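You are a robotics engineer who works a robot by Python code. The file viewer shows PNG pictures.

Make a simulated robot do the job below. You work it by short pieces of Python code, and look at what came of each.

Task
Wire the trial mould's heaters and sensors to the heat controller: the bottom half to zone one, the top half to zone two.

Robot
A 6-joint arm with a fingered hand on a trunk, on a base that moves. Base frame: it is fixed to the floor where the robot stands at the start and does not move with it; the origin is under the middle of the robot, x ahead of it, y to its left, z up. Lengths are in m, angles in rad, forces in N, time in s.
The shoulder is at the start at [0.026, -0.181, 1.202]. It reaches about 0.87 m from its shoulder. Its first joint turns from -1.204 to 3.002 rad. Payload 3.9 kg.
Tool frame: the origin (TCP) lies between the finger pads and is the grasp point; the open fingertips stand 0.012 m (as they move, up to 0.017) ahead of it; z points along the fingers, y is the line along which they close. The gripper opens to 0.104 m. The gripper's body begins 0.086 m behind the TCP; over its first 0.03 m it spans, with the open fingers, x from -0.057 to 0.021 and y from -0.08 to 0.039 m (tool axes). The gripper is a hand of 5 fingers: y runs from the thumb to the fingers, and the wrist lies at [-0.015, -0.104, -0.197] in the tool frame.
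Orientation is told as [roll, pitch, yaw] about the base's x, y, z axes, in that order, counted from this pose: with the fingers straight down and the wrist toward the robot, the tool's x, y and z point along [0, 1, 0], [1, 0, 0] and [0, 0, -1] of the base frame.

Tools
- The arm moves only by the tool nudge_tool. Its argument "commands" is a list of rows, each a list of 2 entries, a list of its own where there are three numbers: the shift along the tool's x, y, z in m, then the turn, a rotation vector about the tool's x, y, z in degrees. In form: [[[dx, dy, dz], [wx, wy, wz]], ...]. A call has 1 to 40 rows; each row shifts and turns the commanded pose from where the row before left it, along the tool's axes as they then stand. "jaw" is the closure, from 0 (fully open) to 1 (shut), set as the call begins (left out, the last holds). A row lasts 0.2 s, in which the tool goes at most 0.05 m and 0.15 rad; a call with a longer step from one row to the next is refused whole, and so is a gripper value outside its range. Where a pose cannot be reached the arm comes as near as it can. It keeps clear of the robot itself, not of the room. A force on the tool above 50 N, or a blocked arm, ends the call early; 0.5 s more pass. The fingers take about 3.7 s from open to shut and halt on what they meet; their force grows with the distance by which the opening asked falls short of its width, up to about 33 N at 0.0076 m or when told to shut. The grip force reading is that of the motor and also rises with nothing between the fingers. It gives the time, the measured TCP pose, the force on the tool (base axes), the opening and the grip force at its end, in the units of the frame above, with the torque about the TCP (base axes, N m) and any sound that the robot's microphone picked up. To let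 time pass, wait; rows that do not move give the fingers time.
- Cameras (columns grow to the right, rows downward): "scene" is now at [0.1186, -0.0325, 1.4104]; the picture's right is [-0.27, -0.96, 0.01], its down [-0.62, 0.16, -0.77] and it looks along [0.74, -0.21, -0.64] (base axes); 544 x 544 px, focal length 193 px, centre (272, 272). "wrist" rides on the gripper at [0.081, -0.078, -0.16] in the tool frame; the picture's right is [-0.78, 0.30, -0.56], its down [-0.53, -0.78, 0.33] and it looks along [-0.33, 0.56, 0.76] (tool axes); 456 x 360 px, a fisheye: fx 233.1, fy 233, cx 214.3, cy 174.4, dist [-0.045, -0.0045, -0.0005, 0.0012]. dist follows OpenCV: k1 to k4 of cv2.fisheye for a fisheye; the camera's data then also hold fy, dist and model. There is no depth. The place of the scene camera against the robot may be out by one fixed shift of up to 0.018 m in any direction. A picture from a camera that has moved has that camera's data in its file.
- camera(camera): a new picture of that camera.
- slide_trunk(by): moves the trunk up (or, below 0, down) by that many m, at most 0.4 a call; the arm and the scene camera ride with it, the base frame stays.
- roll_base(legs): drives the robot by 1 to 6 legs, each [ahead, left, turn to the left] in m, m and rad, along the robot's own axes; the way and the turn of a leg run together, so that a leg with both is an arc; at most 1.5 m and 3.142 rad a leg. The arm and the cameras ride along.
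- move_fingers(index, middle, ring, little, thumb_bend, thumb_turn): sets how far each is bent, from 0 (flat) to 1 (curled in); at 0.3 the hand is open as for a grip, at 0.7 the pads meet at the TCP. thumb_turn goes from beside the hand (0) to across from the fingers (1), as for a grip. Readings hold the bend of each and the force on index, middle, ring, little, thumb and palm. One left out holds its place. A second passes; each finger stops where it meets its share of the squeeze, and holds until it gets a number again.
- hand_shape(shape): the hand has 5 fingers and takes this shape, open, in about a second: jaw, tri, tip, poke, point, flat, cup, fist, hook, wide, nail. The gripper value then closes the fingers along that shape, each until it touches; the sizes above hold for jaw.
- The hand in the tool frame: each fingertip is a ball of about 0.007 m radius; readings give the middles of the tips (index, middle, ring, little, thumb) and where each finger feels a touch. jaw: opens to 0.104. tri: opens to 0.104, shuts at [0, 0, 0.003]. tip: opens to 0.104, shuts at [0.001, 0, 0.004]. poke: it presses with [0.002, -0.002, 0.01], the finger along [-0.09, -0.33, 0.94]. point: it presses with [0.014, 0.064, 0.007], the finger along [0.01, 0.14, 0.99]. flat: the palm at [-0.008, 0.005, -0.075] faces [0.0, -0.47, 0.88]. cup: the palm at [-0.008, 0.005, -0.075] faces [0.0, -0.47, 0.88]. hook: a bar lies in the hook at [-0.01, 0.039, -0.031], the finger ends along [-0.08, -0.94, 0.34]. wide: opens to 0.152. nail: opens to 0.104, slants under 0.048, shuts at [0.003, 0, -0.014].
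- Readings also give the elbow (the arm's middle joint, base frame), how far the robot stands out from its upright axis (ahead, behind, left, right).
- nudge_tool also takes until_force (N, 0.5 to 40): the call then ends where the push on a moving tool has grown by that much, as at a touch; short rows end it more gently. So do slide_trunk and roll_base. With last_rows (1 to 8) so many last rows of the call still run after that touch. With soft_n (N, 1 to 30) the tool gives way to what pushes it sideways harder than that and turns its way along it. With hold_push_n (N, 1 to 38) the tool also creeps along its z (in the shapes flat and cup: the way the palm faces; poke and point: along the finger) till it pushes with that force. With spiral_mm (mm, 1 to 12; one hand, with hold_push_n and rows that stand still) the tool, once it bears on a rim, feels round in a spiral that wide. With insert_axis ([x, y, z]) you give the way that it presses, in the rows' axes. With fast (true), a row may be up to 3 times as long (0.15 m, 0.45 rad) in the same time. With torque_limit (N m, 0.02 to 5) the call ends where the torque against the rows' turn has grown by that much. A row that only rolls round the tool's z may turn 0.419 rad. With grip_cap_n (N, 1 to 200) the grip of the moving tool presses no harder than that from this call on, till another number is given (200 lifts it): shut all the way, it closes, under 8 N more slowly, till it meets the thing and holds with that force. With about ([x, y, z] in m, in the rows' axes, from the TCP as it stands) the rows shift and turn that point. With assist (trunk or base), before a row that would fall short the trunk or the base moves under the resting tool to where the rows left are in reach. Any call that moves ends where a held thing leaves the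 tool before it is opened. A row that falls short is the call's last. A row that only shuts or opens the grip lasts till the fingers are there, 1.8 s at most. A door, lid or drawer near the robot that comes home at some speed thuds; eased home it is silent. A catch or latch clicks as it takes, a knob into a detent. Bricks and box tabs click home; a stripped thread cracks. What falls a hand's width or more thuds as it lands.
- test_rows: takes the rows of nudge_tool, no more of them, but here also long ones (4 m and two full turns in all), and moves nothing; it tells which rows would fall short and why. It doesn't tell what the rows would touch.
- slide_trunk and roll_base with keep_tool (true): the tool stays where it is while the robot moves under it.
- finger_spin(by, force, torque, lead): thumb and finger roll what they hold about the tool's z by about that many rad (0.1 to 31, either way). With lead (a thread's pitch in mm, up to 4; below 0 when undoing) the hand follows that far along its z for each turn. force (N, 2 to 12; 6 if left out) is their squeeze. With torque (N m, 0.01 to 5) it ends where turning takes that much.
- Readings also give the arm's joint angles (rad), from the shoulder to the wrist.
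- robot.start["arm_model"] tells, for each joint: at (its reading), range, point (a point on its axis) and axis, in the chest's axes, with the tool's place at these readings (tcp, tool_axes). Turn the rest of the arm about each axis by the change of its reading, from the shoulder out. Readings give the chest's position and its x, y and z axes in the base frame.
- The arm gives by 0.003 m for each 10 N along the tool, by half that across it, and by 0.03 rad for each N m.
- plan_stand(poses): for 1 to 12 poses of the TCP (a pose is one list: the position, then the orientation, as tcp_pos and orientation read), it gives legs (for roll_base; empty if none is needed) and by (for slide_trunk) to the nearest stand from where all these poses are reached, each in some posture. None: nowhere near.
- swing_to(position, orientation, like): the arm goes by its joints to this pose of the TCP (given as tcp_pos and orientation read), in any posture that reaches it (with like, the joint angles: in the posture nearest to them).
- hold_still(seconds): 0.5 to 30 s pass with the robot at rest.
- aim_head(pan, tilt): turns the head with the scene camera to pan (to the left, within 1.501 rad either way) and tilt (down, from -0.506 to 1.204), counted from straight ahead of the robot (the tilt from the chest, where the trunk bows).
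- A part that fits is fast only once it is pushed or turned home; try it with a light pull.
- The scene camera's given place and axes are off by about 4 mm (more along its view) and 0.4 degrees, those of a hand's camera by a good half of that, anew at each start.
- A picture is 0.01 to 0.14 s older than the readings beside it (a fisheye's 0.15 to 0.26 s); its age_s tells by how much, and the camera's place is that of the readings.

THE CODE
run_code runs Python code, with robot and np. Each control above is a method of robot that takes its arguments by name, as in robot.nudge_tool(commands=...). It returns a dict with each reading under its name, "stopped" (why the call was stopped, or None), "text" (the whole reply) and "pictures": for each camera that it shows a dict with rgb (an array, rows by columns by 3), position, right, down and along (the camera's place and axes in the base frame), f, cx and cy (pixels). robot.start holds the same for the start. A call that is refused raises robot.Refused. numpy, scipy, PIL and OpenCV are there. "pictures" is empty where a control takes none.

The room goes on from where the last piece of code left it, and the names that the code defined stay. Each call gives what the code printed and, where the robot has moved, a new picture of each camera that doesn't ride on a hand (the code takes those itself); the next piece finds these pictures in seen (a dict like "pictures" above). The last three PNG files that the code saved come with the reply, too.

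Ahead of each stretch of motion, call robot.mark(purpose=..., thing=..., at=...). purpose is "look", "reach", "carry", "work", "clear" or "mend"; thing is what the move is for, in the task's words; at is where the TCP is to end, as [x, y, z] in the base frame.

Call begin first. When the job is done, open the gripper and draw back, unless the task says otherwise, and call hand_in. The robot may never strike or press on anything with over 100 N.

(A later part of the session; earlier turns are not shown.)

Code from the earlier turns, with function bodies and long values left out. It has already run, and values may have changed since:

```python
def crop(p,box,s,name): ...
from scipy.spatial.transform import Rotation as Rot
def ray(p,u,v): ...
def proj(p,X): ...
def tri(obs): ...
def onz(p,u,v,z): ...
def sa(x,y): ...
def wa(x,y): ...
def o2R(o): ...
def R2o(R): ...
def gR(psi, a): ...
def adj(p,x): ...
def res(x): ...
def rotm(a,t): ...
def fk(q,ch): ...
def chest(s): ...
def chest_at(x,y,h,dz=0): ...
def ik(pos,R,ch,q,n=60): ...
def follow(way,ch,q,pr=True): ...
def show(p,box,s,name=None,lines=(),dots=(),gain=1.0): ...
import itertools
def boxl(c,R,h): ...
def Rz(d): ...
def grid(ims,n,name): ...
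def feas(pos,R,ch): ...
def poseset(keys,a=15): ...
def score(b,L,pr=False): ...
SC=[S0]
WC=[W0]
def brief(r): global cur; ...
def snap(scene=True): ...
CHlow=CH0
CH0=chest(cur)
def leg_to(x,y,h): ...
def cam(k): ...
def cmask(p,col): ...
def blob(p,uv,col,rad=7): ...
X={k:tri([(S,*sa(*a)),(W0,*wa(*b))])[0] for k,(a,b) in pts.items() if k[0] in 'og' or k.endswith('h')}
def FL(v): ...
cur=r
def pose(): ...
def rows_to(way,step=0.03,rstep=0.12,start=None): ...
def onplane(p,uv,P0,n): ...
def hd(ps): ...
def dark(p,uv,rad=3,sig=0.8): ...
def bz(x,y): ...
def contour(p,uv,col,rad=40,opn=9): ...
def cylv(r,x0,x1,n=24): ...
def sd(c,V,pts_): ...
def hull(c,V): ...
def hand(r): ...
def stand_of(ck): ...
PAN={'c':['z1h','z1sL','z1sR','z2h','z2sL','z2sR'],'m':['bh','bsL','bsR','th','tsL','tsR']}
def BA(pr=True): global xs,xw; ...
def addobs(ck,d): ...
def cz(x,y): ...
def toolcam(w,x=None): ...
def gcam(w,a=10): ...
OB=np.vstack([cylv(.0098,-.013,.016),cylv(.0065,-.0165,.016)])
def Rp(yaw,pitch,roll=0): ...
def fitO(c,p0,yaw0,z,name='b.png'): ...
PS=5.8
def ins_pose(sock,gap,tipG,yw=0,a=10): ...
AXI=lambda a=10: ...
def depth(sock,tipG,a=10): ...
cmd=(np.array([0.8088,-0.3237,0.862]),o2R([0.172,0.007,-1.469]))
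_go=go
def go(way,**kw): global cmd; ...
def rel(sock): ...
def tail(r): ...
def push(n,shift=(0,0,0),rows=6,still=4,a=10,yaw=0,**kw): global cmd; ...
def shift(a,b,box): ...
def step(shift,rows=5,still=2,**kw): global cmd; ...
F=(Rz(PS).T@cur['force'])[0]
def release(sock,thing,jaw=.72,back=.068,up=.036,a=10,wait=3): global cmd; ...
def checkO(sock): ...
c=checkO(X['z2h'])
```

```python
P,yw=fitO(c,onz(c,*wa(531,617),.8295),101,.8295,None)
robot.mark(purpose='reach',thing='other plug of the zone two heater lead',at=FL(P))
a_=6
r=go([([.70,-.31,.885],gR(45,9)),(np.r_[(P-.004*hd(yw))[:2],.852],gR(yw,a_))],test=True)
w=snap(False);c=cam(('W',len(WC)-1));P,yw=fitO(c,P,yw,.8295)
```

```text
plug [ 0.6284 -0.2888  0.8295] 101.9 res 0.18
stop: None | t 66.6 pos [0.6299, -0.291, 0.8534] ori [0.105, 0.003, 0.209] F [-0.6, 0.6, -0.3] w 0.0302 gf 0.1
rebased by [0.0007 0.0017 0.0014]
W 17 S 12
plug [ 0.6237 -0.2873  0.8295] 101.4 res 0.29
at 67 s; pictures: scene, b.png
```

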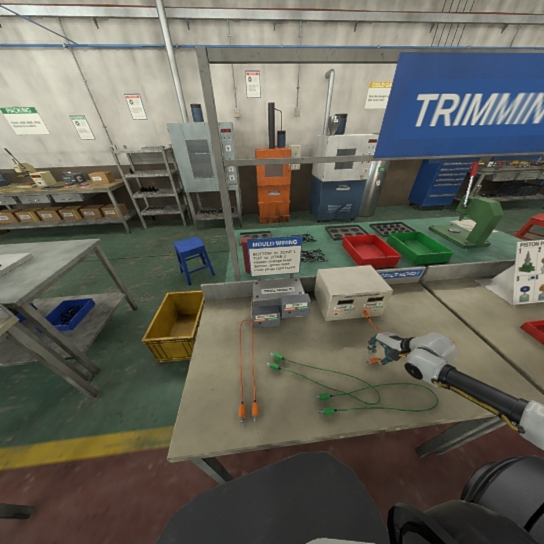

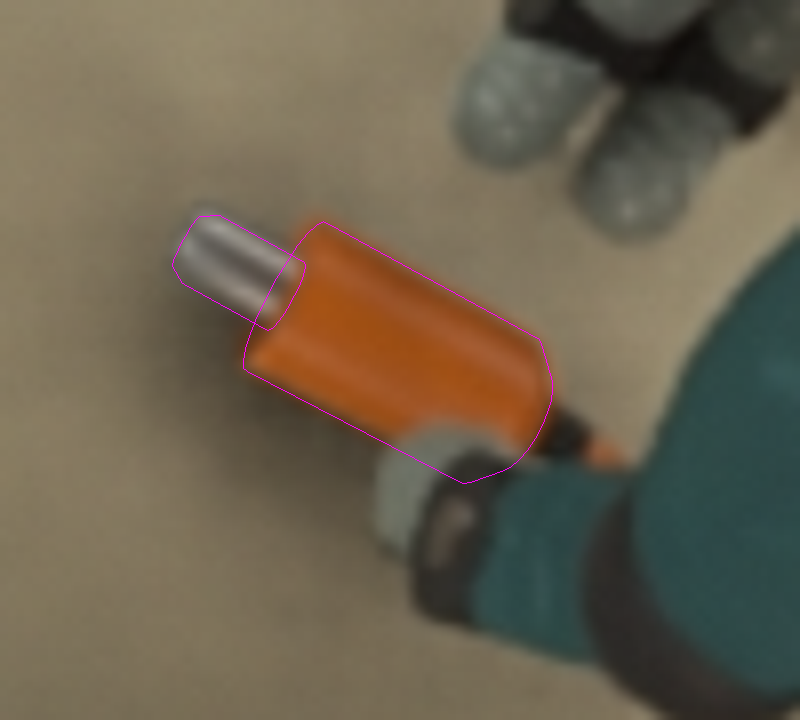

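```python
P=np.array([.625,-.2877,.8295]);Rg=gR(101.5,a_);g=P-.004*hd(101.5)
r=go([(np.r_[g[:2],.838],Rg,.005),(np.r_[g[:2],.825],Rg,.001)],until_force=3);hand(r)
w=snap(False);c=cam(('W',len(WC)-1));P,yw=fitO(c,P,yw,.8295)
```

```text
stop: stopped in row 13: the force on the tool changed by as much as was asked; the commanded pose now lies on the row's line, as far along as the tool got | t 69.7 pos [0.6257, -0.292, 0.833] ori [0.103, -0.009, 0.199] F [0.4, -1.3, 2.1] w 0.0298 gf 0.0
ff [0.0, 2.4, 0.1, 0.0, 0.0, 0.0] tips [[0.0086, 0.0211, 0.0038], [-0.0092, 0.022, 0.0043], [0.0003, -0.023, 0.0024]] touch [None, [-0.0132, 0.0202, 0.0122], None, None, None] T [0.0, -0.07, -0.01] None
W 18 S 12
plug [ 0.6252 -0.289   0.8295] 101.7 res 0.39
at 70 s; pictures: scene, b.png
```

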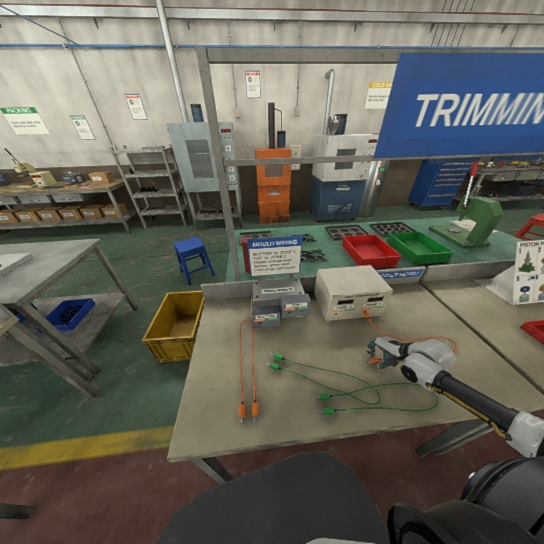

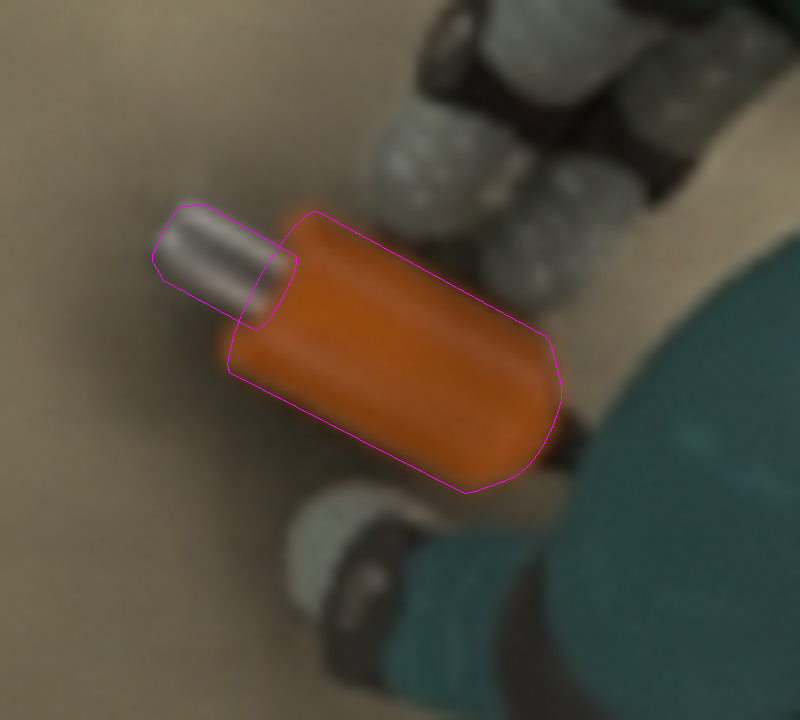

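```python
t,R=pose()
r=_go([(t-.001*hd(101.5)+[0,0,.0004],R)],extra=2,jaw=1.0,grip_cap_n=25);hand(r);zg=cur['tcp_pos'][2]
assert r['gripper_width']>.009 and min(r['finger forces'][:2])>5
robot.mark(purpose='carry',thing='heater lead plug to top half',at=FL(X['th']-.04*hd(PS)))
r=go([([.63,-.28,.86],gR(98,a_),.008),([.66,-.15,.895],gR(65,a_)),([.685,-.035,.907],gR(35,a_))],test=True);hand(r)
w=snap();show(cam(('W',len(WC)-1)),(0,0,456,360),2,'a.png',dots=[X[k] for k in PAN['m']]);P,yw=fitO(gcam(w,a_),[.004,0],0,.8295-zg)
```

```text
stop: None | t 70.8 pos [0.6264, -0.2934, 0.8315] ori [0.105, -0.008, 0.199] F [-0.5, 0.1, 1.2] w 0.0147 gf 25.3
ff [6.5, 5.3, 0.0, 0.0, 11.8, 0.1] tips [[0.0095, 0.0132, 0.0042], [-0.0088, 0.0126, 0.0031], [0.0003, -0.0161, 0.0027]] touch [[0.0091, 0.0082, 0.0036], [-0.0079, 0.008, 0.003], None, None, [-0.0007, -0.0105, 0.0026]] T [0.0, 0.02, 0.0] None
TEST: would fall short: row 14 (row 14: the arm would meet the robot's body; short by 0.01 m and 0.052 rad; another posture of the arm reaches the last pose; with assist the robot looks for a place from which the rows are in reach)
fingertips at the last pose, as now bent (base frame): [[0.701, -0.04, 0.903], [0.687, -0.051, 0.902], [0.657, -0.047, 0.96], [0.647, -0.053, 0.965], [0.677, -0.022, 0.903]]
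Traceback (most recent call last):
  File "code48", line 6, in <module>
    r=go([([.63,-.28,.86],gR(98,a_),.008),([.66,-.15,.895],gR(65,a_)),([.685,-.035,.907],gR(35,a_))],test=True);hand(r)
  File "code37", line 6, in go
    r=_go(way,**kw)
  File "code26", line 8, in go
    if not tr.startswith('every row is in reach'): print('TEST:',tr); raise Exception('rows fall short')
                                                                      ^^^^^^^^^^^^^^^^^^^^^^^^^^^^^^^^^^
Exception: rows fall short
at 71 s; pictures: scene
```

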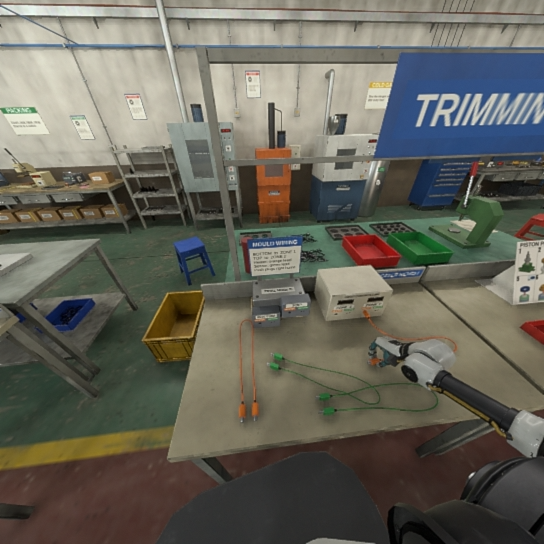

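```python
ch=chest(cur);qc=np.array(cur['joint angles'])
way=[([.63,-.28,.86],gR(98,a_)),([.66,-.15,.895],gR(65,a_)),([.68,-.058,.905],gR(41,a_)),([.685,-.035,.907],gR(35,a_))]
follow([('',np.array(p_),R_) for p_,R_ in way],ch,qc)
CHhi=CH0
def chest_at(x,y,h,dz=0):
    s=-dz/0.12;p_=CHhi[0]+(CHlow[0]-CHhi[0])*s;Rr=Rot.from_rotvec(s*Rot.from_matrix(CHlow[1]@CHhi[1].T).as_rotvec()).as_matrix()@CHhi[1]
    Z=Rz(np.degrees(h));return Z@p_+[x,y,0],Z@Rr
for k in ('bs','ts','z1s','z2s'):X[k]=(X[k+'L']+X[k+'R'])/2
T={k:(X[k],None) for k in ('bh','bs','th','ts','z1h','z1s','z2s')}
T.update(g1a=(X['g1a'],72),g1b=(X['g1b'],72),g2a=(X['g2a'],95),g2b=(X['g2b'],95),o2a=(X['o2a'],186),o2b=(X['o2b'],186))
def poseset(keys,a=8):
    L=[]
    for k in keys:
        pos,ps=T[k]
        if ps is None: L+=[(k,pos-.0*hd(PS),gR(PS,a)),(k+'-',pos-.095*hd(PS)+[0,0,.015],gR(PS,a))]
        else: L+=[(k,pos,gR(ps,a)),(k+'^',pos+[0,0,.045],gR(ps,a))]
    return L
def score(b,L,pr=False):
    ch=chest_at(*b);m=9
    for k,pos,R in L:
        f=feas(pos,R,ch)
        if not f:
            if pr:print(k,'no');continue
            return -1
        mm=min(f[1],f[0][3]-0.45,-f[0][5]-0.25,(f[2][2][2]-0.88)*4,f[0][1]+.2)
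        if pr:print(k,f[0].round(2),round(mm,2),f[2][2].round(2))
        m=min(m,mm)
        if m<-.1 and not pr:return -1
    return round(float(m),2)
for keys in (['z2s','bh','o2a','th','g1b','o2b'],['z2s','th','g1b','ts'],['g2b','g2a','z1s'],['g2b','bs','g2a'],['g2b','ts','z2s','g2a']):
    L=poseset(keys)
    rs=[(score(b,L),b) for b in itertools.product((0.11,0.15,0.19),(.08,.13,.18,.23,.28,.33),(0,.15,.3,.45),(0,-.06))]
    rs.sort(reverse=True);print(keys,rs[:6])
```

```text
[-0.51  1.07  0.    1.8   0.73 -0.55  0.56] err 0.000 0.000 elbow [ 0.25 -0.39  1.17]
 [-0.06  0.31  0.    1.93 -0.08 -1.34  0.85] err 0.000 0.000 elbow [ 0.25 -0.19  1.01]
 [ 0.19 -0.12  0.    1.68 -0.66 -1.48  1.09] err 0.000 0.000 elbow [ 0.29 -0.03  1.01]
 [ 0.25 -0.19  0.    1.59 -0.76 -1.51  1.2 ] err 0.000 0.000 elbow [ 0.3  -0.    1.02]
['z2s', 'bh', 'o2a', 'th', 'g1b', 'o2b'] [(-0.09, (0.19, 0.13, 0.45, 0)), (-1, (0.19, 0.33, 0.45, 0)), (-1, (0.19, 0.33, 0.45, -0.06)), (-1, (0.19, 0.33, 0.3, 0)), (-1, (0.19, 0.33, 0.3, -0.06)), (-1, (0.19, 0.33, 0.15, 0))]
['z2s', 'th', 'g1b', 'ts'] [(-0.09, (0.19, 0.13, 0.45, 0)), (-1, (0.19, 0.33, 0.45, 0)), (-1, (0.19, 0.33, 0.45, -0.06)), (-1, (0.19, 0.33, 0.3, 0)), (-1, (0.19, 0.33, 0.3, -0.06)), (-1, (0.19, 0.33, 0.15, 0))]
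['g2b', 'g2a', 'z1s'] [(0.13, (0.19, 0.13, 0.3, 0)), (0.12, (0.15, 0.08, 0.45, 0)), (0.11, (0.19, 0.13, 0.15, 0)), (0.1, (0.19, 0.08, 0.15, 0)), (0.08, (0.19, 0.08, 0.45, 0)), (0.07, (0.19, 0.08, 0.3, 0))]
['g2b', 'bs', 'g2a'] [(-0.07, (0.19, 0.08, 0.45, 0)), (-1, (0.19, 0.33, 0.45, 0)), (-1, (0.19, 0.33, 0.45, -0.06)), (-1, (0.19, 0.33, 0.3, 0)), (-1, (0.19, 0.33, 0.3, -0.06)), (-1, (0.19, 0.33, 0.15, 0))]
['g2b', 'ts', 'z2s', 'g2a'] [(0.08, (0.19, 0.08, 0.45, 0)), (0.03, (0.19, 0.08, 0.3, 0)), (-1, (0.19, 0.33, 0.45, 0)), (-1, (0.19, 0.33, 0.45, -0.06)), (-1, (0.19, 0.33, 0.3, 0)), (-1, (0.19, 0.33, 0.3, -0.06))]
at 71 s; pictures: none, as the robot has not moved
```

```python
L=poseset(['th','z2s','g2b','ts','g2a'])
rs=[(score(b,L),b) for b in itertools.product((.17,0.19,.21),(.02,.05,.08,.11,.14),(.3,.4,.5,.6,.7),(0,-.03))]
rs.sort(reverse=True);print(rs[:10]);score(rs[0][1],L,True)
print(robot.plan_stand(poses=[[float(v) for v in np.r_[pos,R2o(R)]] for k,pos,R in L])['text'])
for x in (0.9,0.95,1.0):
    print(x,robot.plan_stand(poses=[[x,-0.05,0.96]+[float(v) for v in R2o(gR(0,20))]])['text'].replace('\n',' '))
```

```text
[(0.08, (0.17, 0.08, 0.5, 0)), (0.08, (0.17, 0.05, 0.5, 0)), (0.07, (0.19, 0.11, 0.4, 0)), (0.06, (0.19, 0.08, 0.5, 0)), (0.06, (0.17, 0.11, 0.4, -0.03)), (0.04, (0.21, 0.11, 0.4, 0)), (0.04, (0.21, 0.08, 0.5, 0)), (0.04, (0.19, 0.05, 0.5, 0)), (0.02, (0.19, 0.11, 0.4, -0.03)), (0.02, (0.17, 0.02, 0.6, 0))]
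th [ 0.61  0.02  0.    1.03 -0.63 -1.74  1.92] 0.22 [0.46 0.02 1.07]
th- [ 0.34 -0.06  0.    1.5  -0.75 -1.91  1.81] 0.09 [0.38 0.01 1.02]
z2s [ 0.49  0.71  0.    0.66 -0.04 -1.16  1.68] 0.21 [ 0.5  -0.2   1.12]
z2s- [-0.21  0.98  0.    1.4   0.35 -1.37  2.04] 0.64 [ 0.39 -0.32  1.14]
g2b [-0.92  0.25  0.    2.25 -0.2  -0.73  0.81] 0.23 [ 0.1  -0.26  1.11]
g2b^ [-0.98  0.34  0.    2.41 -0.21 -0.83  0.89] 0.11 [ 0.1  -0.29  1.13]
ts [ 0.54  0.13  0.    1.12 -0.55 -1.74  1.87] 0.27 [ 0.46 -0.02  1.06]
ts- [ 0.27  0.08  0.    1.59 -0.61 -1.93  1.79] 0.08 [ 0.38 -0.04  1.02]
g2a [-0.81  0.33  0.    2.22 -0.13 -0.8   0.83] 0.3 [ 0.14 -0.27  1.09]
g2a^ [-0.87  0.44  0.    2.36 -0.13 -0.91  0.94] 0.15 [ 0.15 -0.3   1.11]
legs: None
by: None
0.9 legs: [[0.0, 0.0, 0.524]] by: -0.2
0.95 legs: [[0.0, -0.075, 0.0], [0.0, 0.0, 0.524]] by: -0.3
1.0 legs: [[0.075, -0.075, 0.0]] by: -0.3
at 71 s; pictures: scene
```

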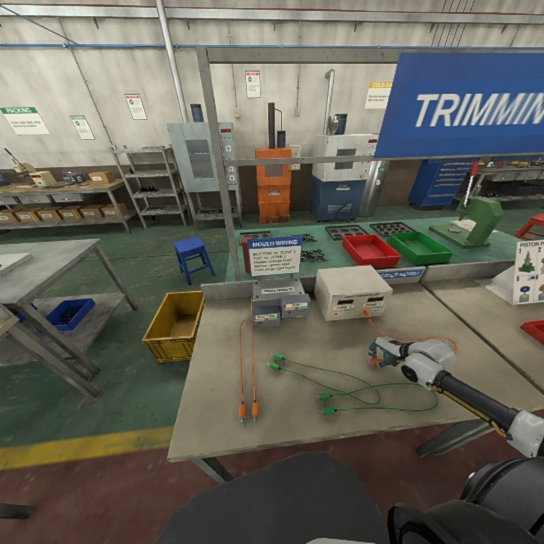

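```python
print('leg',[onz(cam(('S',0)),u,v,0) for u,v in [(188,456),(196,451),(356,374)]],[onz(cam(('S',1)),u,v,0) for u,v in [(190,474),(198,470)]])
robot.mark(purpose='carry',thing='heater lead plug to top half',at=FL(X['th']-.04*hd(PS)))
r=go([([.628,-.28,.86],gR(96,a_),.008),([.63,-.16,.90],gR(28,a_))],test=True);hand(r)
r=robot.roll_base(legs=[leg_to(0.166,0.075,0.49)]);brief(r);cmd=None;print(r['robot x, y, heading'])
w=snap();show(cam(('W',len(WC)-1)),(0,0,456,360),2,'a.png',dots=[X[k] for k in PAN['m']]);P,yw=fitO(gcam(w,a_),[.004,0],0,-.003)
```

```text
leg [array([0.3864, 0.3588, 0.    ]), array([0.3952, 0.3185, 0.    ]), array([ 0.502 , -0.7429,  0.    ])] [array([0.3963, 0.3835, 0.    ]), array([0.4002, 0.3411, 0.    ])]
stop: None | t 74.2 pos [0.6323, -0.1604, 0.8992] ori [0.101, 0.008, -1.085] F [-0.1, 0.3, 0.0] w 0.0124 gf 25.2
rebased by [ 0.0023 -0.0004 -0.0008]
ff [12.0, 10.5, 0.0, 0.0, 22.5, 0.1] tips [[0.0086, 0.0126, 0.004], [-0.0104, 0.0129, 0.0028], [0.0004, -0.0145, 0.0024]] touch [[0.0077, 0.0081, 0.0048], [-0.0095, 0.0083, 0.0036], None, None, [0.0001, -0.01, 0.0033]] T [-0.01, -0.01, 0.0] None
stop: None | t 76.1 pos [0.6807, -0.057, 0.901] ori [0.1, 0.007, -0.869] F [0.0, 0.3, 0.4] w 0.0116 gf 17.3
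[0.1675, 0.0792, 0.484]
W 19 S 13
plug [ 0.0066  0.0024 -0.003 ] 12.3 res 0.60
at 76 s; pictures: scene, a.png, b.png
```

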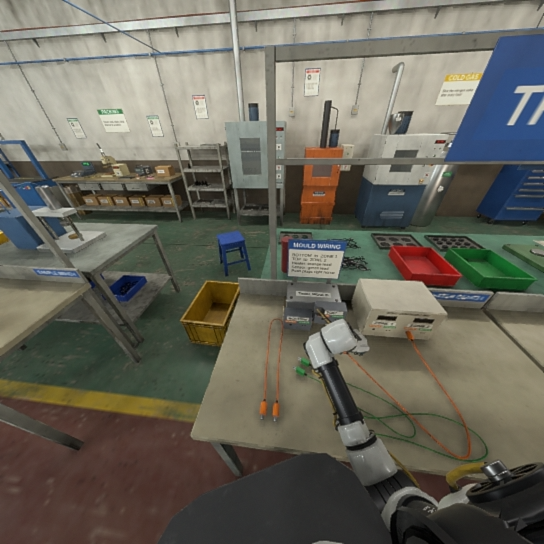

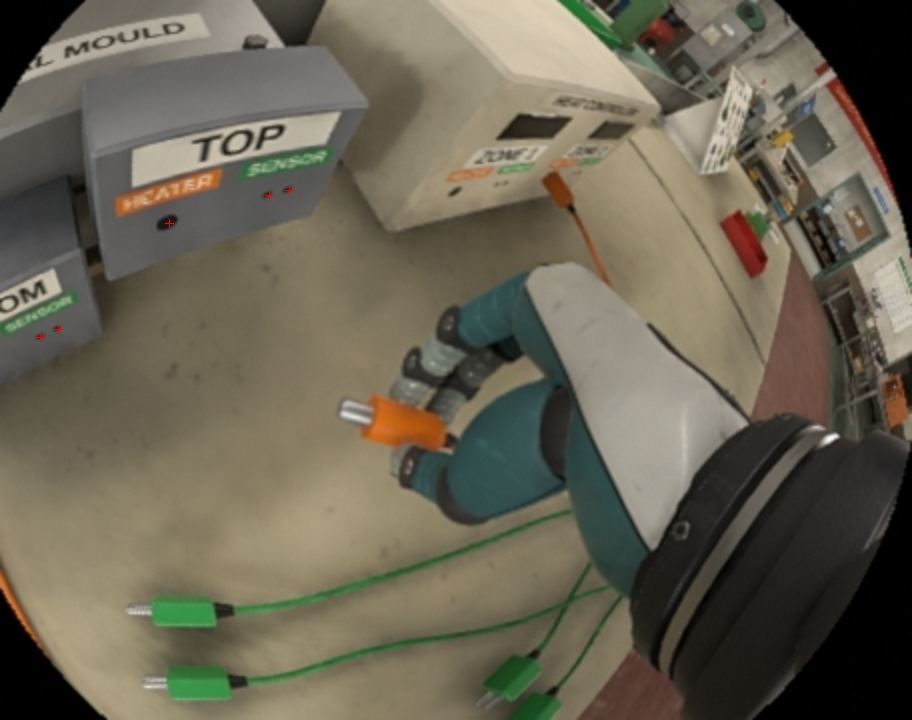

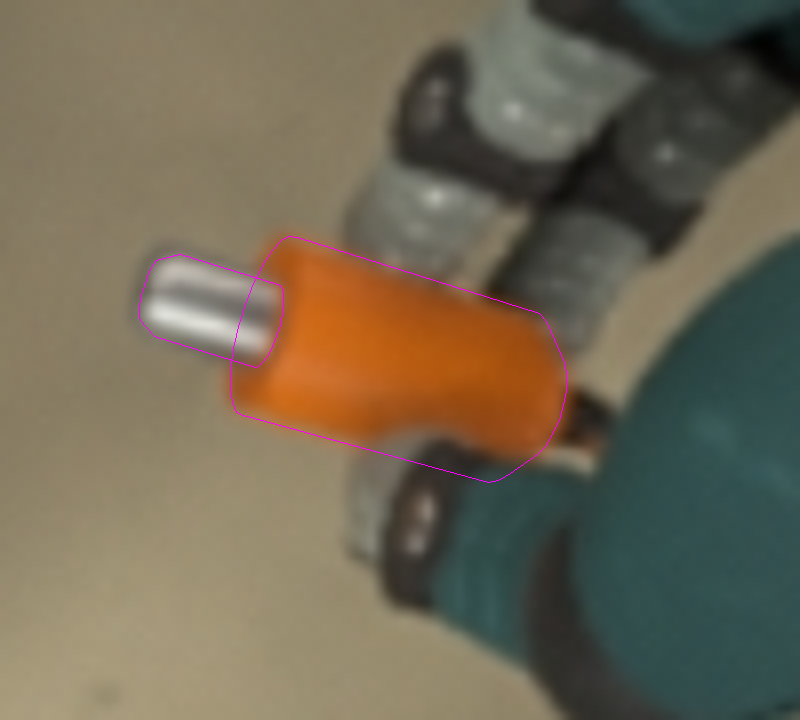

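```python
hand(cur);print(cur['bend'])
r=robot.hold_still(seconds=0.5);brief(r);hand(r)
w=snap(False);grid([show(WC[i],(160,170,250,255),6) for i in (9,19,20)],2,'a.png');show(SC[-1],(280,300,510,480),5,'b.png');show(w,(50,280,140,360),10,'c.png')
```

```text
ff [8.6, 9.1, 0.0, 0.1, 15.6, 0.0] tips [[0.0097, 0.0107, 0.0032], [-0.0093, 0.0143, 0.0038], [-0.0012, -0.0162, 0.0017]] touch [[0.0093, 0.007, 0.0046], [-0.0069, 0.0097, 0.0045], None, None, [-0.0007, -0.0094, 0.0029]] T [0.0, -0.03, 0.02] None
[0.67, 0.65, 1.0, 1.0, 0.63, 1.0]
stop: None | t 76.9 pos [0.6807, -0.0569, 0.901] ori [0.103, 0.005, -0.87] F [-0.4, 0.1, 0.2] w 0.0124 gf 17.0
ff [8.8, 9.1, 0.1, 0.0, 15.4, 0.0] tips [[0.0089, 0.0118, 0.0044], [-0.0097, 0.013, 0.0044], [0.0007, -0.0154, 0.0033]] touch [[0.0076, 0.008, 0.0041], [-0.0058, 0.0083, 0.0043], None, None, [0.0011, -0.0103, 0.0032]] T [0.02, 0.01, 0.0] None
W 20 S 13
at 77 s; pictures: scene, a.png, b.png, c.png
```

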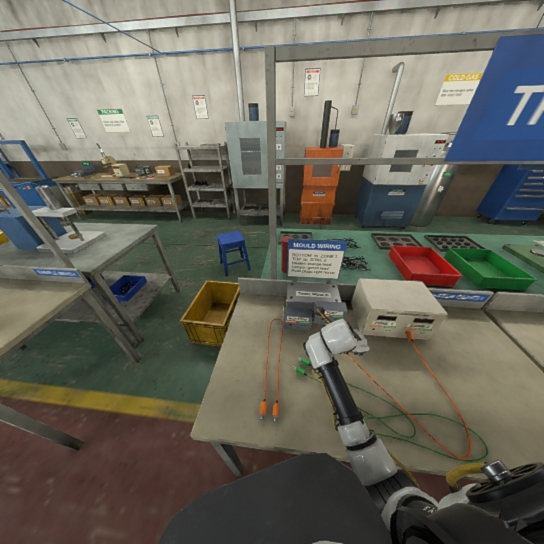

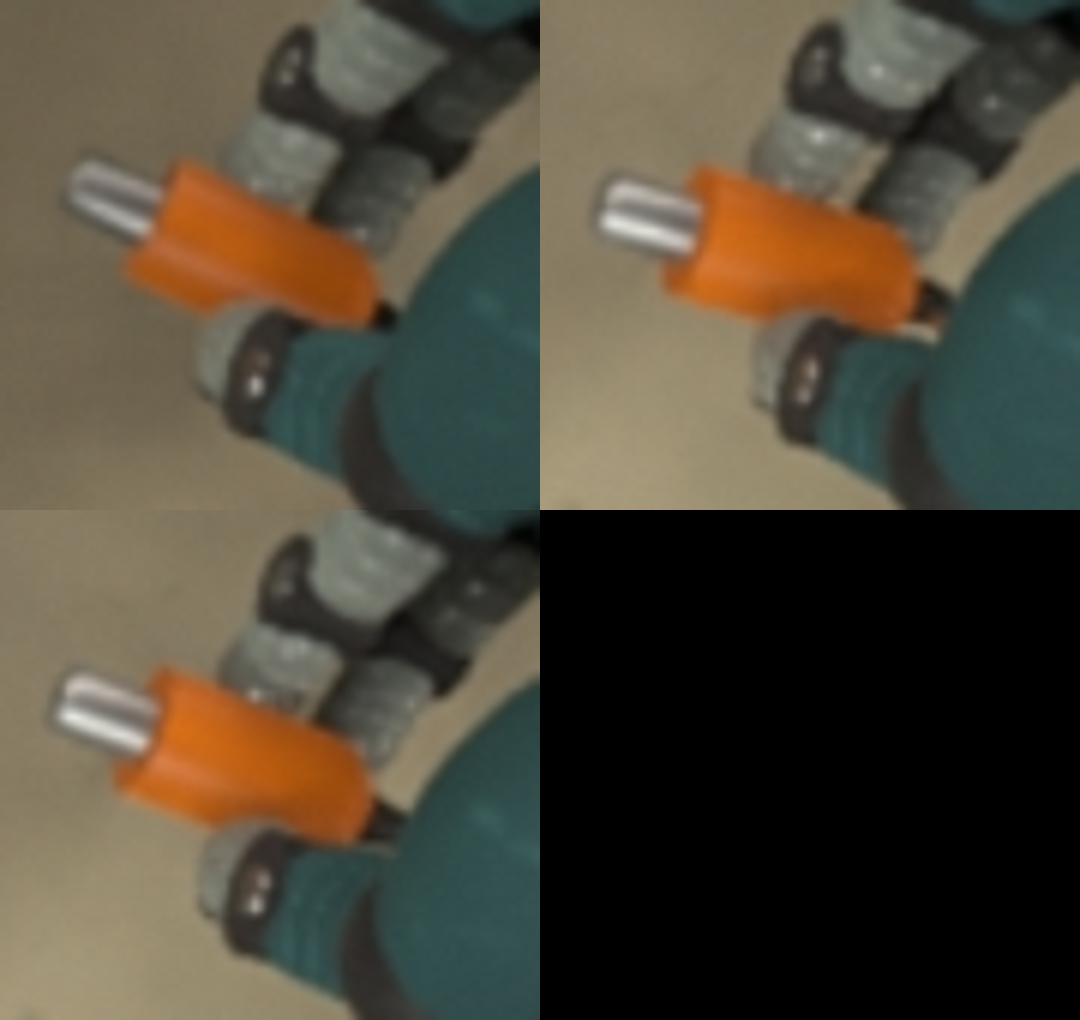

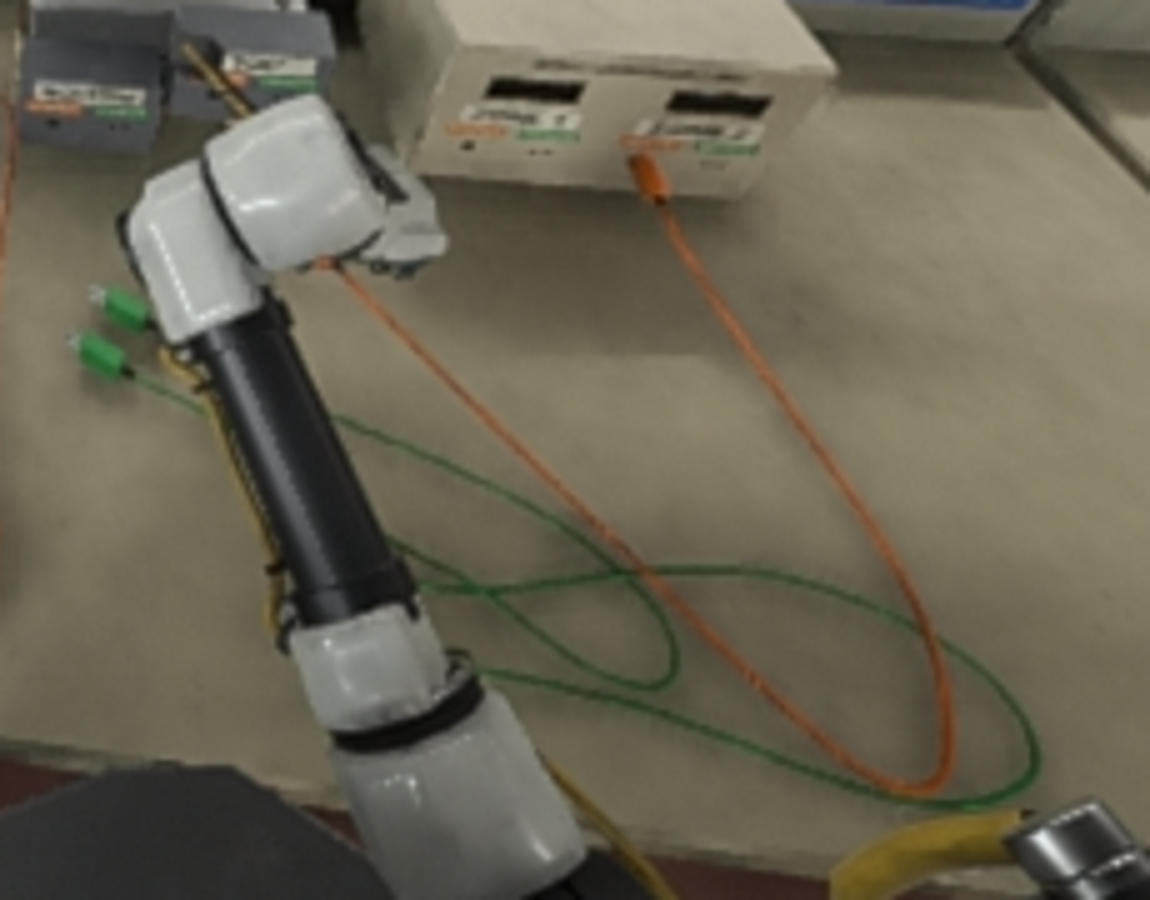

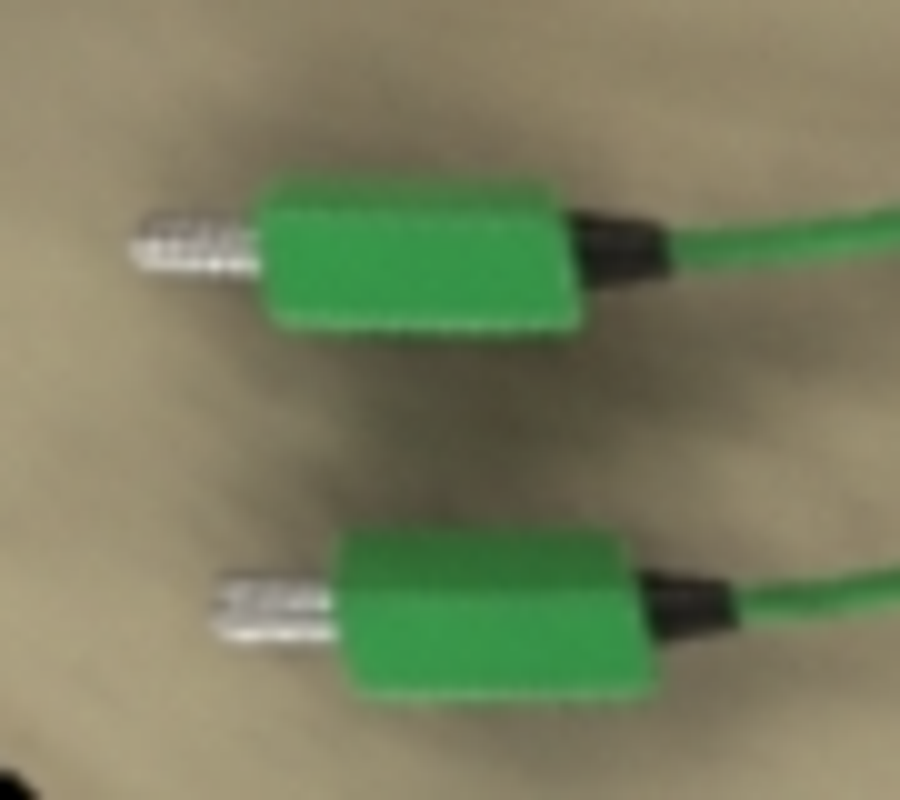

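```python
addobs(('W',19),{k:None for k in ['th','tsL','tsR','bsL','bsR','z1h']});BA(('t','b'))
tipG=P+.029*hd(yw)+[0,-.0005,.001];yw_=11.;print(tipG)
print(robot.test_rows(commands=rows_to([ins_pose(X['th'],g_,tipG,yw_,a_) for g_ in (.06,0,-.035)]))['text'])
r=go([ins_pose(X['th'],.06,tipG,yw_,a_)],test=True);hand(r)
w=snap(False);c=cam(('W',len(WC)-1));show(c,(60,80,300,280),4,'a.png',dots=[X[k] for k in PAN['m']]);P,yw=fitO(gcam(w,a_),P,yw,-.003)
```

```text
bh [0.7878 0.1453 0.8521] [0.0017 0.0015 0.002 ]
bsL [0.793  0.0953 0.852 ] [0.0015 0.0014 0.002 ]
bsR [0.7941 0.0841 0.852 ] [0.0015 0.0013 0.002 ]
th [0.8011 0.0182 0.9037] [0.0014 0.0013 0.0019]
tsL [ 0.8064 -0.0321  0.9036] [0.0013 0.0013 0.0019]
tsR [ 0.8075 -0.0431  0.9036] [0.0013 0.0014 0.0019]
xs [-0.0099  0.0129 -0.0013 -0.0002 -0.001   0.0127] xw [-0.0009  0.0018 -0.0058 -0.0022  0.0047 -0.0024] stands [-0.0006 -0.0004 -0.0007  0.0009  0.0001  0.0009  0.     -0.      0.    ] {'c': np.float64(5.79313776727395), 'm': np.float64(5.992158524332592)} rms 0.19 []
[ 0.0349  0.0081 -0.002 ]
every row is in reach
fingertips at the last pose, as now bent (base frame): [[0.809, 0.003, 0.901], [0.791, 0.003, 0.899], [0.769, 0.022, 0.967], [0.757, 0.025, 0.97], [0.802, 0.03, 0.901]]
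stop: None | t 78.7 pos [0.7064, 0.0066, 0.9052] ori [0.103, 0.002, -1.661] F [-0.1, 0.6, -0.3] w 0.0124 gf 17.4
ff [8.8, 9.0, 0.0, 0.1, 15.4, 0.0] tips [[0.0089, 0.0118, 0.0044], [-0.0097, 0.013, 0.0044], [0.0007, -0.0154, 0.0033]] touch [[0.0081, 0.0084, 0.0037], [-0.0058, 0.0086, 0.0033], None, None, [0.0011, -0.0114, 0.0022]] T [-0.05, 0.0, 0.06] None
W 21 S 13
plug [ 0.0075  0.0028 -0.003 ] 6.2 res 0.60
at 79 s; pictures: scene, a.png, b.png
```

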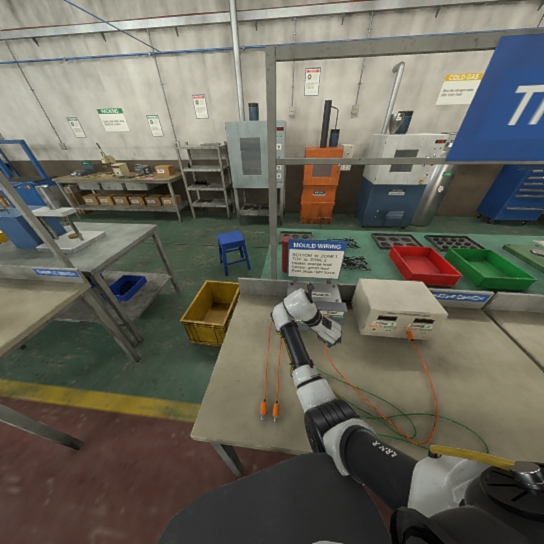

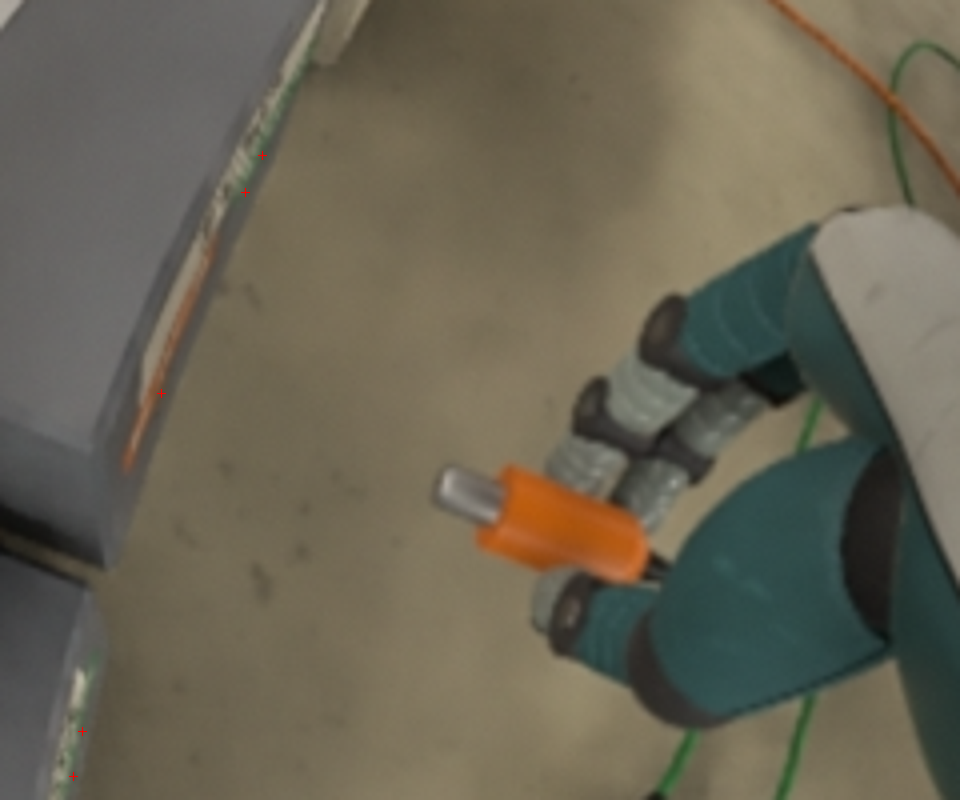

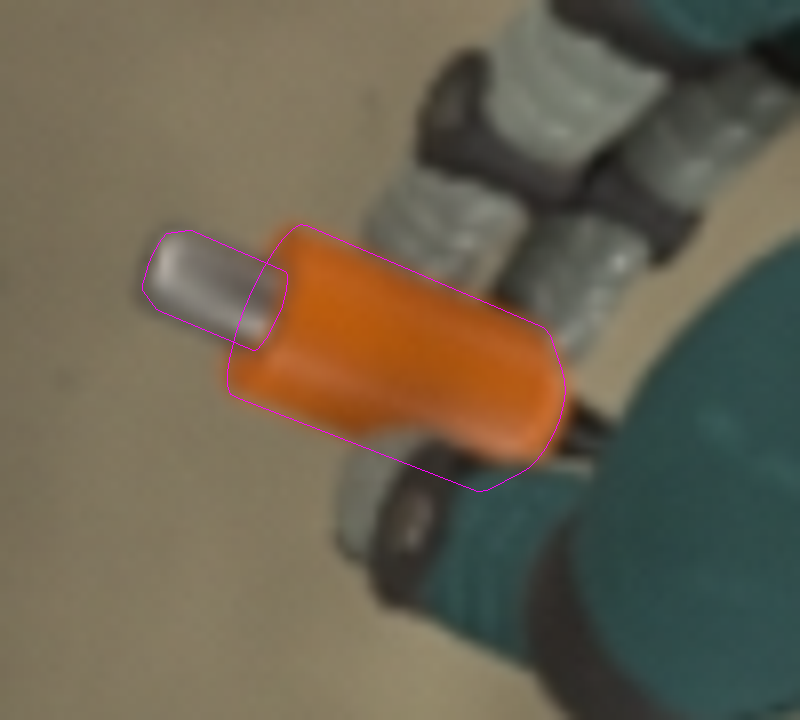

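```python
tipG=np.array([.0363,.0053,-.004]);yw_=6.2
robot.mark(purpose='work',thing='heater lead plug into top half',at=FL(ins_pose(X['th'],-.013,tipG,yw_,a_)[0]))
r=go([ins_pose(X['th'],.014,tipG,yw_,a_)+(.012,)]);depth(X['th'],tipG,a_)
w=snap(False);P,yw=fitO(gcam(w,a_),P,yw,-.004);print(P+.029*hd(yw))
```

```text
stop: None | t 80.4 pos [0.7503, 0.0116, 0.9072] ori [0.099, 0.004, -1.583] F [-0.4, -0.7, -0.4] w 0.0124 gf 17.6
tip rel socket (in,left,up) mm [-14.6  -0.3  -0.7] F [-0.5 -0.7 -0.4] []
W 22 S 13
plug [ 0.0068  0.0021 -0.004 ] 5.7 res 0.63
[ 0.0357  0.005  -0.004 ]
at 80 s; pictures: scene, b.png
```

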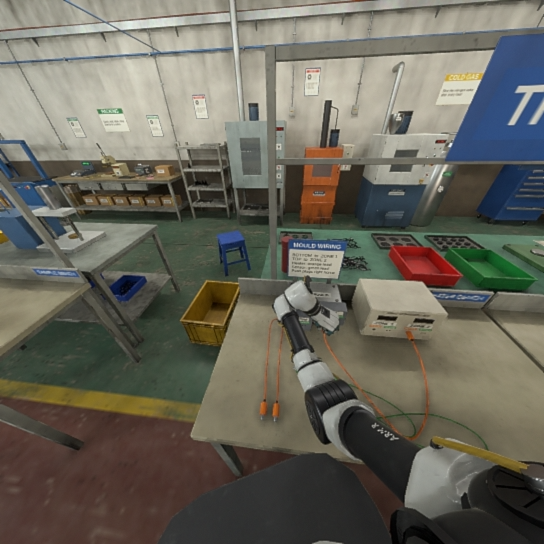

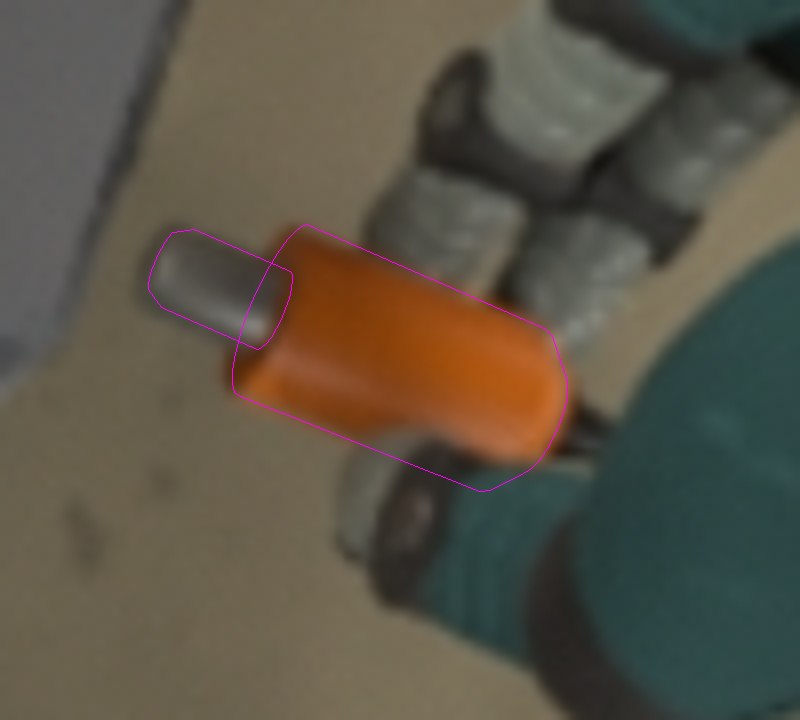

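```python
r=go([ins_pose(X['th'],.003,tipG,yw_,a_)+(.004,),ins_pose(X['th'],-.016,tipG,yw_,a_)+(.0014,)],until_force=8);depth(X['th'],tipG,a_);hand(r);tail(r)
```

```text
stop: stopped in row 17: the force on the tool changed by as much as was asked; the commanded pose now lies on the row's line, as far along as the tool got | t 84.3 pos [0.7749, 0.0124, 0.9061] ori [0.102, -0.003, -1.578] F [-4.0, -1.0, 1.0] w 0.012 gf 24.1
tip rel socket (in,left,up) mm [10.  -1.8 -1.7] F [-4.1 -0.6  1. ] []
ff [12.2, 15.3, 0.1, 0.0, 23.0, 0.0] tips [[0.0067, 0.0115, 0.0048], [-0.0097, 0.013, 0.0044], [-0.0011, -0.0153, 0.0019]] touch [[0.0069, 0.0087, 0.0037], [-0.0061, 0.0082, 0.0037], None, None, [-0.001, -0.0099, 0.0028]] T [0.02, -0.03, 0.05] None
["stopped in row 17: the force on the tool changed by as much as was asked; the commanded pose now lies on the row's line, as far along as the tool got"]
at 84 s; pictures: scene
```

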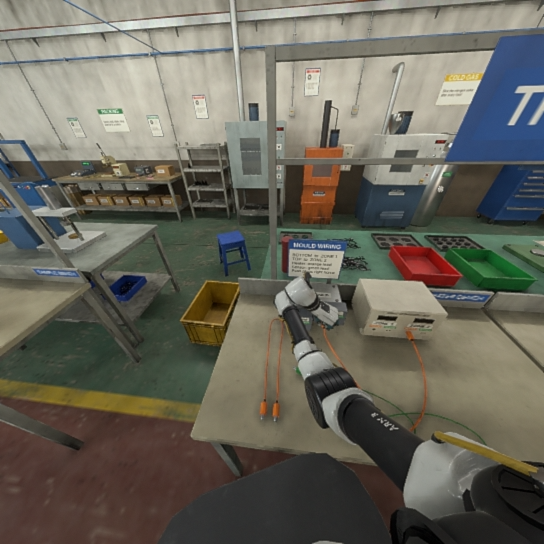

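```python
rel(X['th'])
r=step((.019,.003,0),rows=9,jaw=1.0,grip_cap_n=200);rel(X['th'])
```

```text
TCP rel socket mm [-26.6  -3.1   2.4] F [-4.1 -0.6  1. ]
stop: None | t 87.0 pos [0.7827, 0.0126, 0.9061] ori [0.085, -0.01, -1.598] F [-28.6, -8.9, 2.5] w 0.0088 gf 33.4
ff [38.1, 16.7, 0.1, 0.0, 35.4, 0.0] tips [[0.0159, 0.0094, 0.0033], [-0.0057, 0.013, 0.0029], [-0.0021, -0.0154, 0.0019]] touch [[0.0176, 0.0092, 0.0038], [-0.0063, 0.0092, 0.0029], None, None, [-0.0024, -0.0107, 0.003]] T [0.1, 0.07, -0.76] None
['mean force: [-26.51, -7.35, 3.7]', 'heard: snap']
TCP rel socket mm [-18.9  -3.7   2.4] F [-29.4  -6.    2.5]
at 87 s; pictures: scene
```

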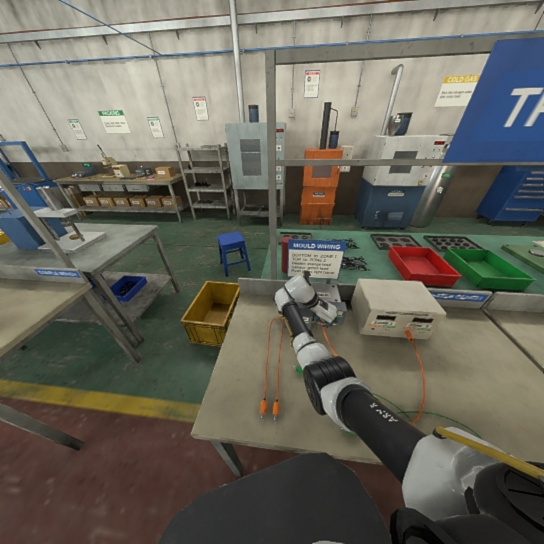

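```python
r=step((-.018,-.003,0),rows=6);rel(X['th'])
F=(Rz(PS).T@cur['force'])[0]
if F<2.5: r=step((-min(.006,(4.5-F)/1300),0,0),rows=3);rel(X['th'])
```

```text
stop: None | t 88.7 pos [0.7797, 0.0119, 0.907] ori [0.104, -0.003, -1.58] F [4.7, -0.5, -0.4] w 0.0083 gf 33.0
ff [16.7, 16.4, 0.0, 0.1, 31.1, 0.1] tips [[0.0149, 0.0097, 0.0039], [-0.0044, 0.0129, 0.0046], [-0.0006, -0.0144, 0.0025]] touch [[0.0156, 0.0063, 0.0024], [-0.0051, 0.0091, 0.0034], None, None, [-0.0012, -0.0097, 0.0025]] T [0.0, 0.04, -0.13] None
['mean force: [3.76, -1.63, -0.48]']
TCP rel socket mm [-21.9  -4.1   3.3] F [ 4.6 -1.  -0.4]
at 89 s; pictures: scene
```

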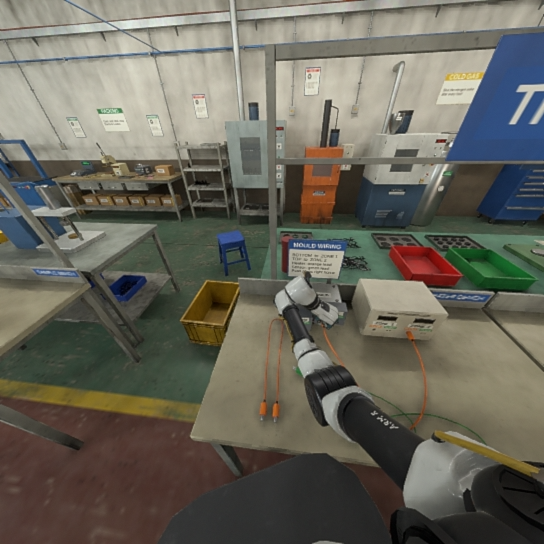

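```python
release(X['th'],'heater lead plug in top half',back=.075,up=.03,a=8);c=checkO(X['th']);show(SC[-1],(270,300,500,480),5,'c.png')
```

```text
stop: None | t 93.0 pos [0.7223, 0.0121, 0.936] ori [0.137, 0.001, -1.466] F [-0.4, 0.4, 0.1] w 0.0316 gf 0.2
[]
W 23 S 14
at 93 s; pictures: scene, a.png, b.png, c.png
```

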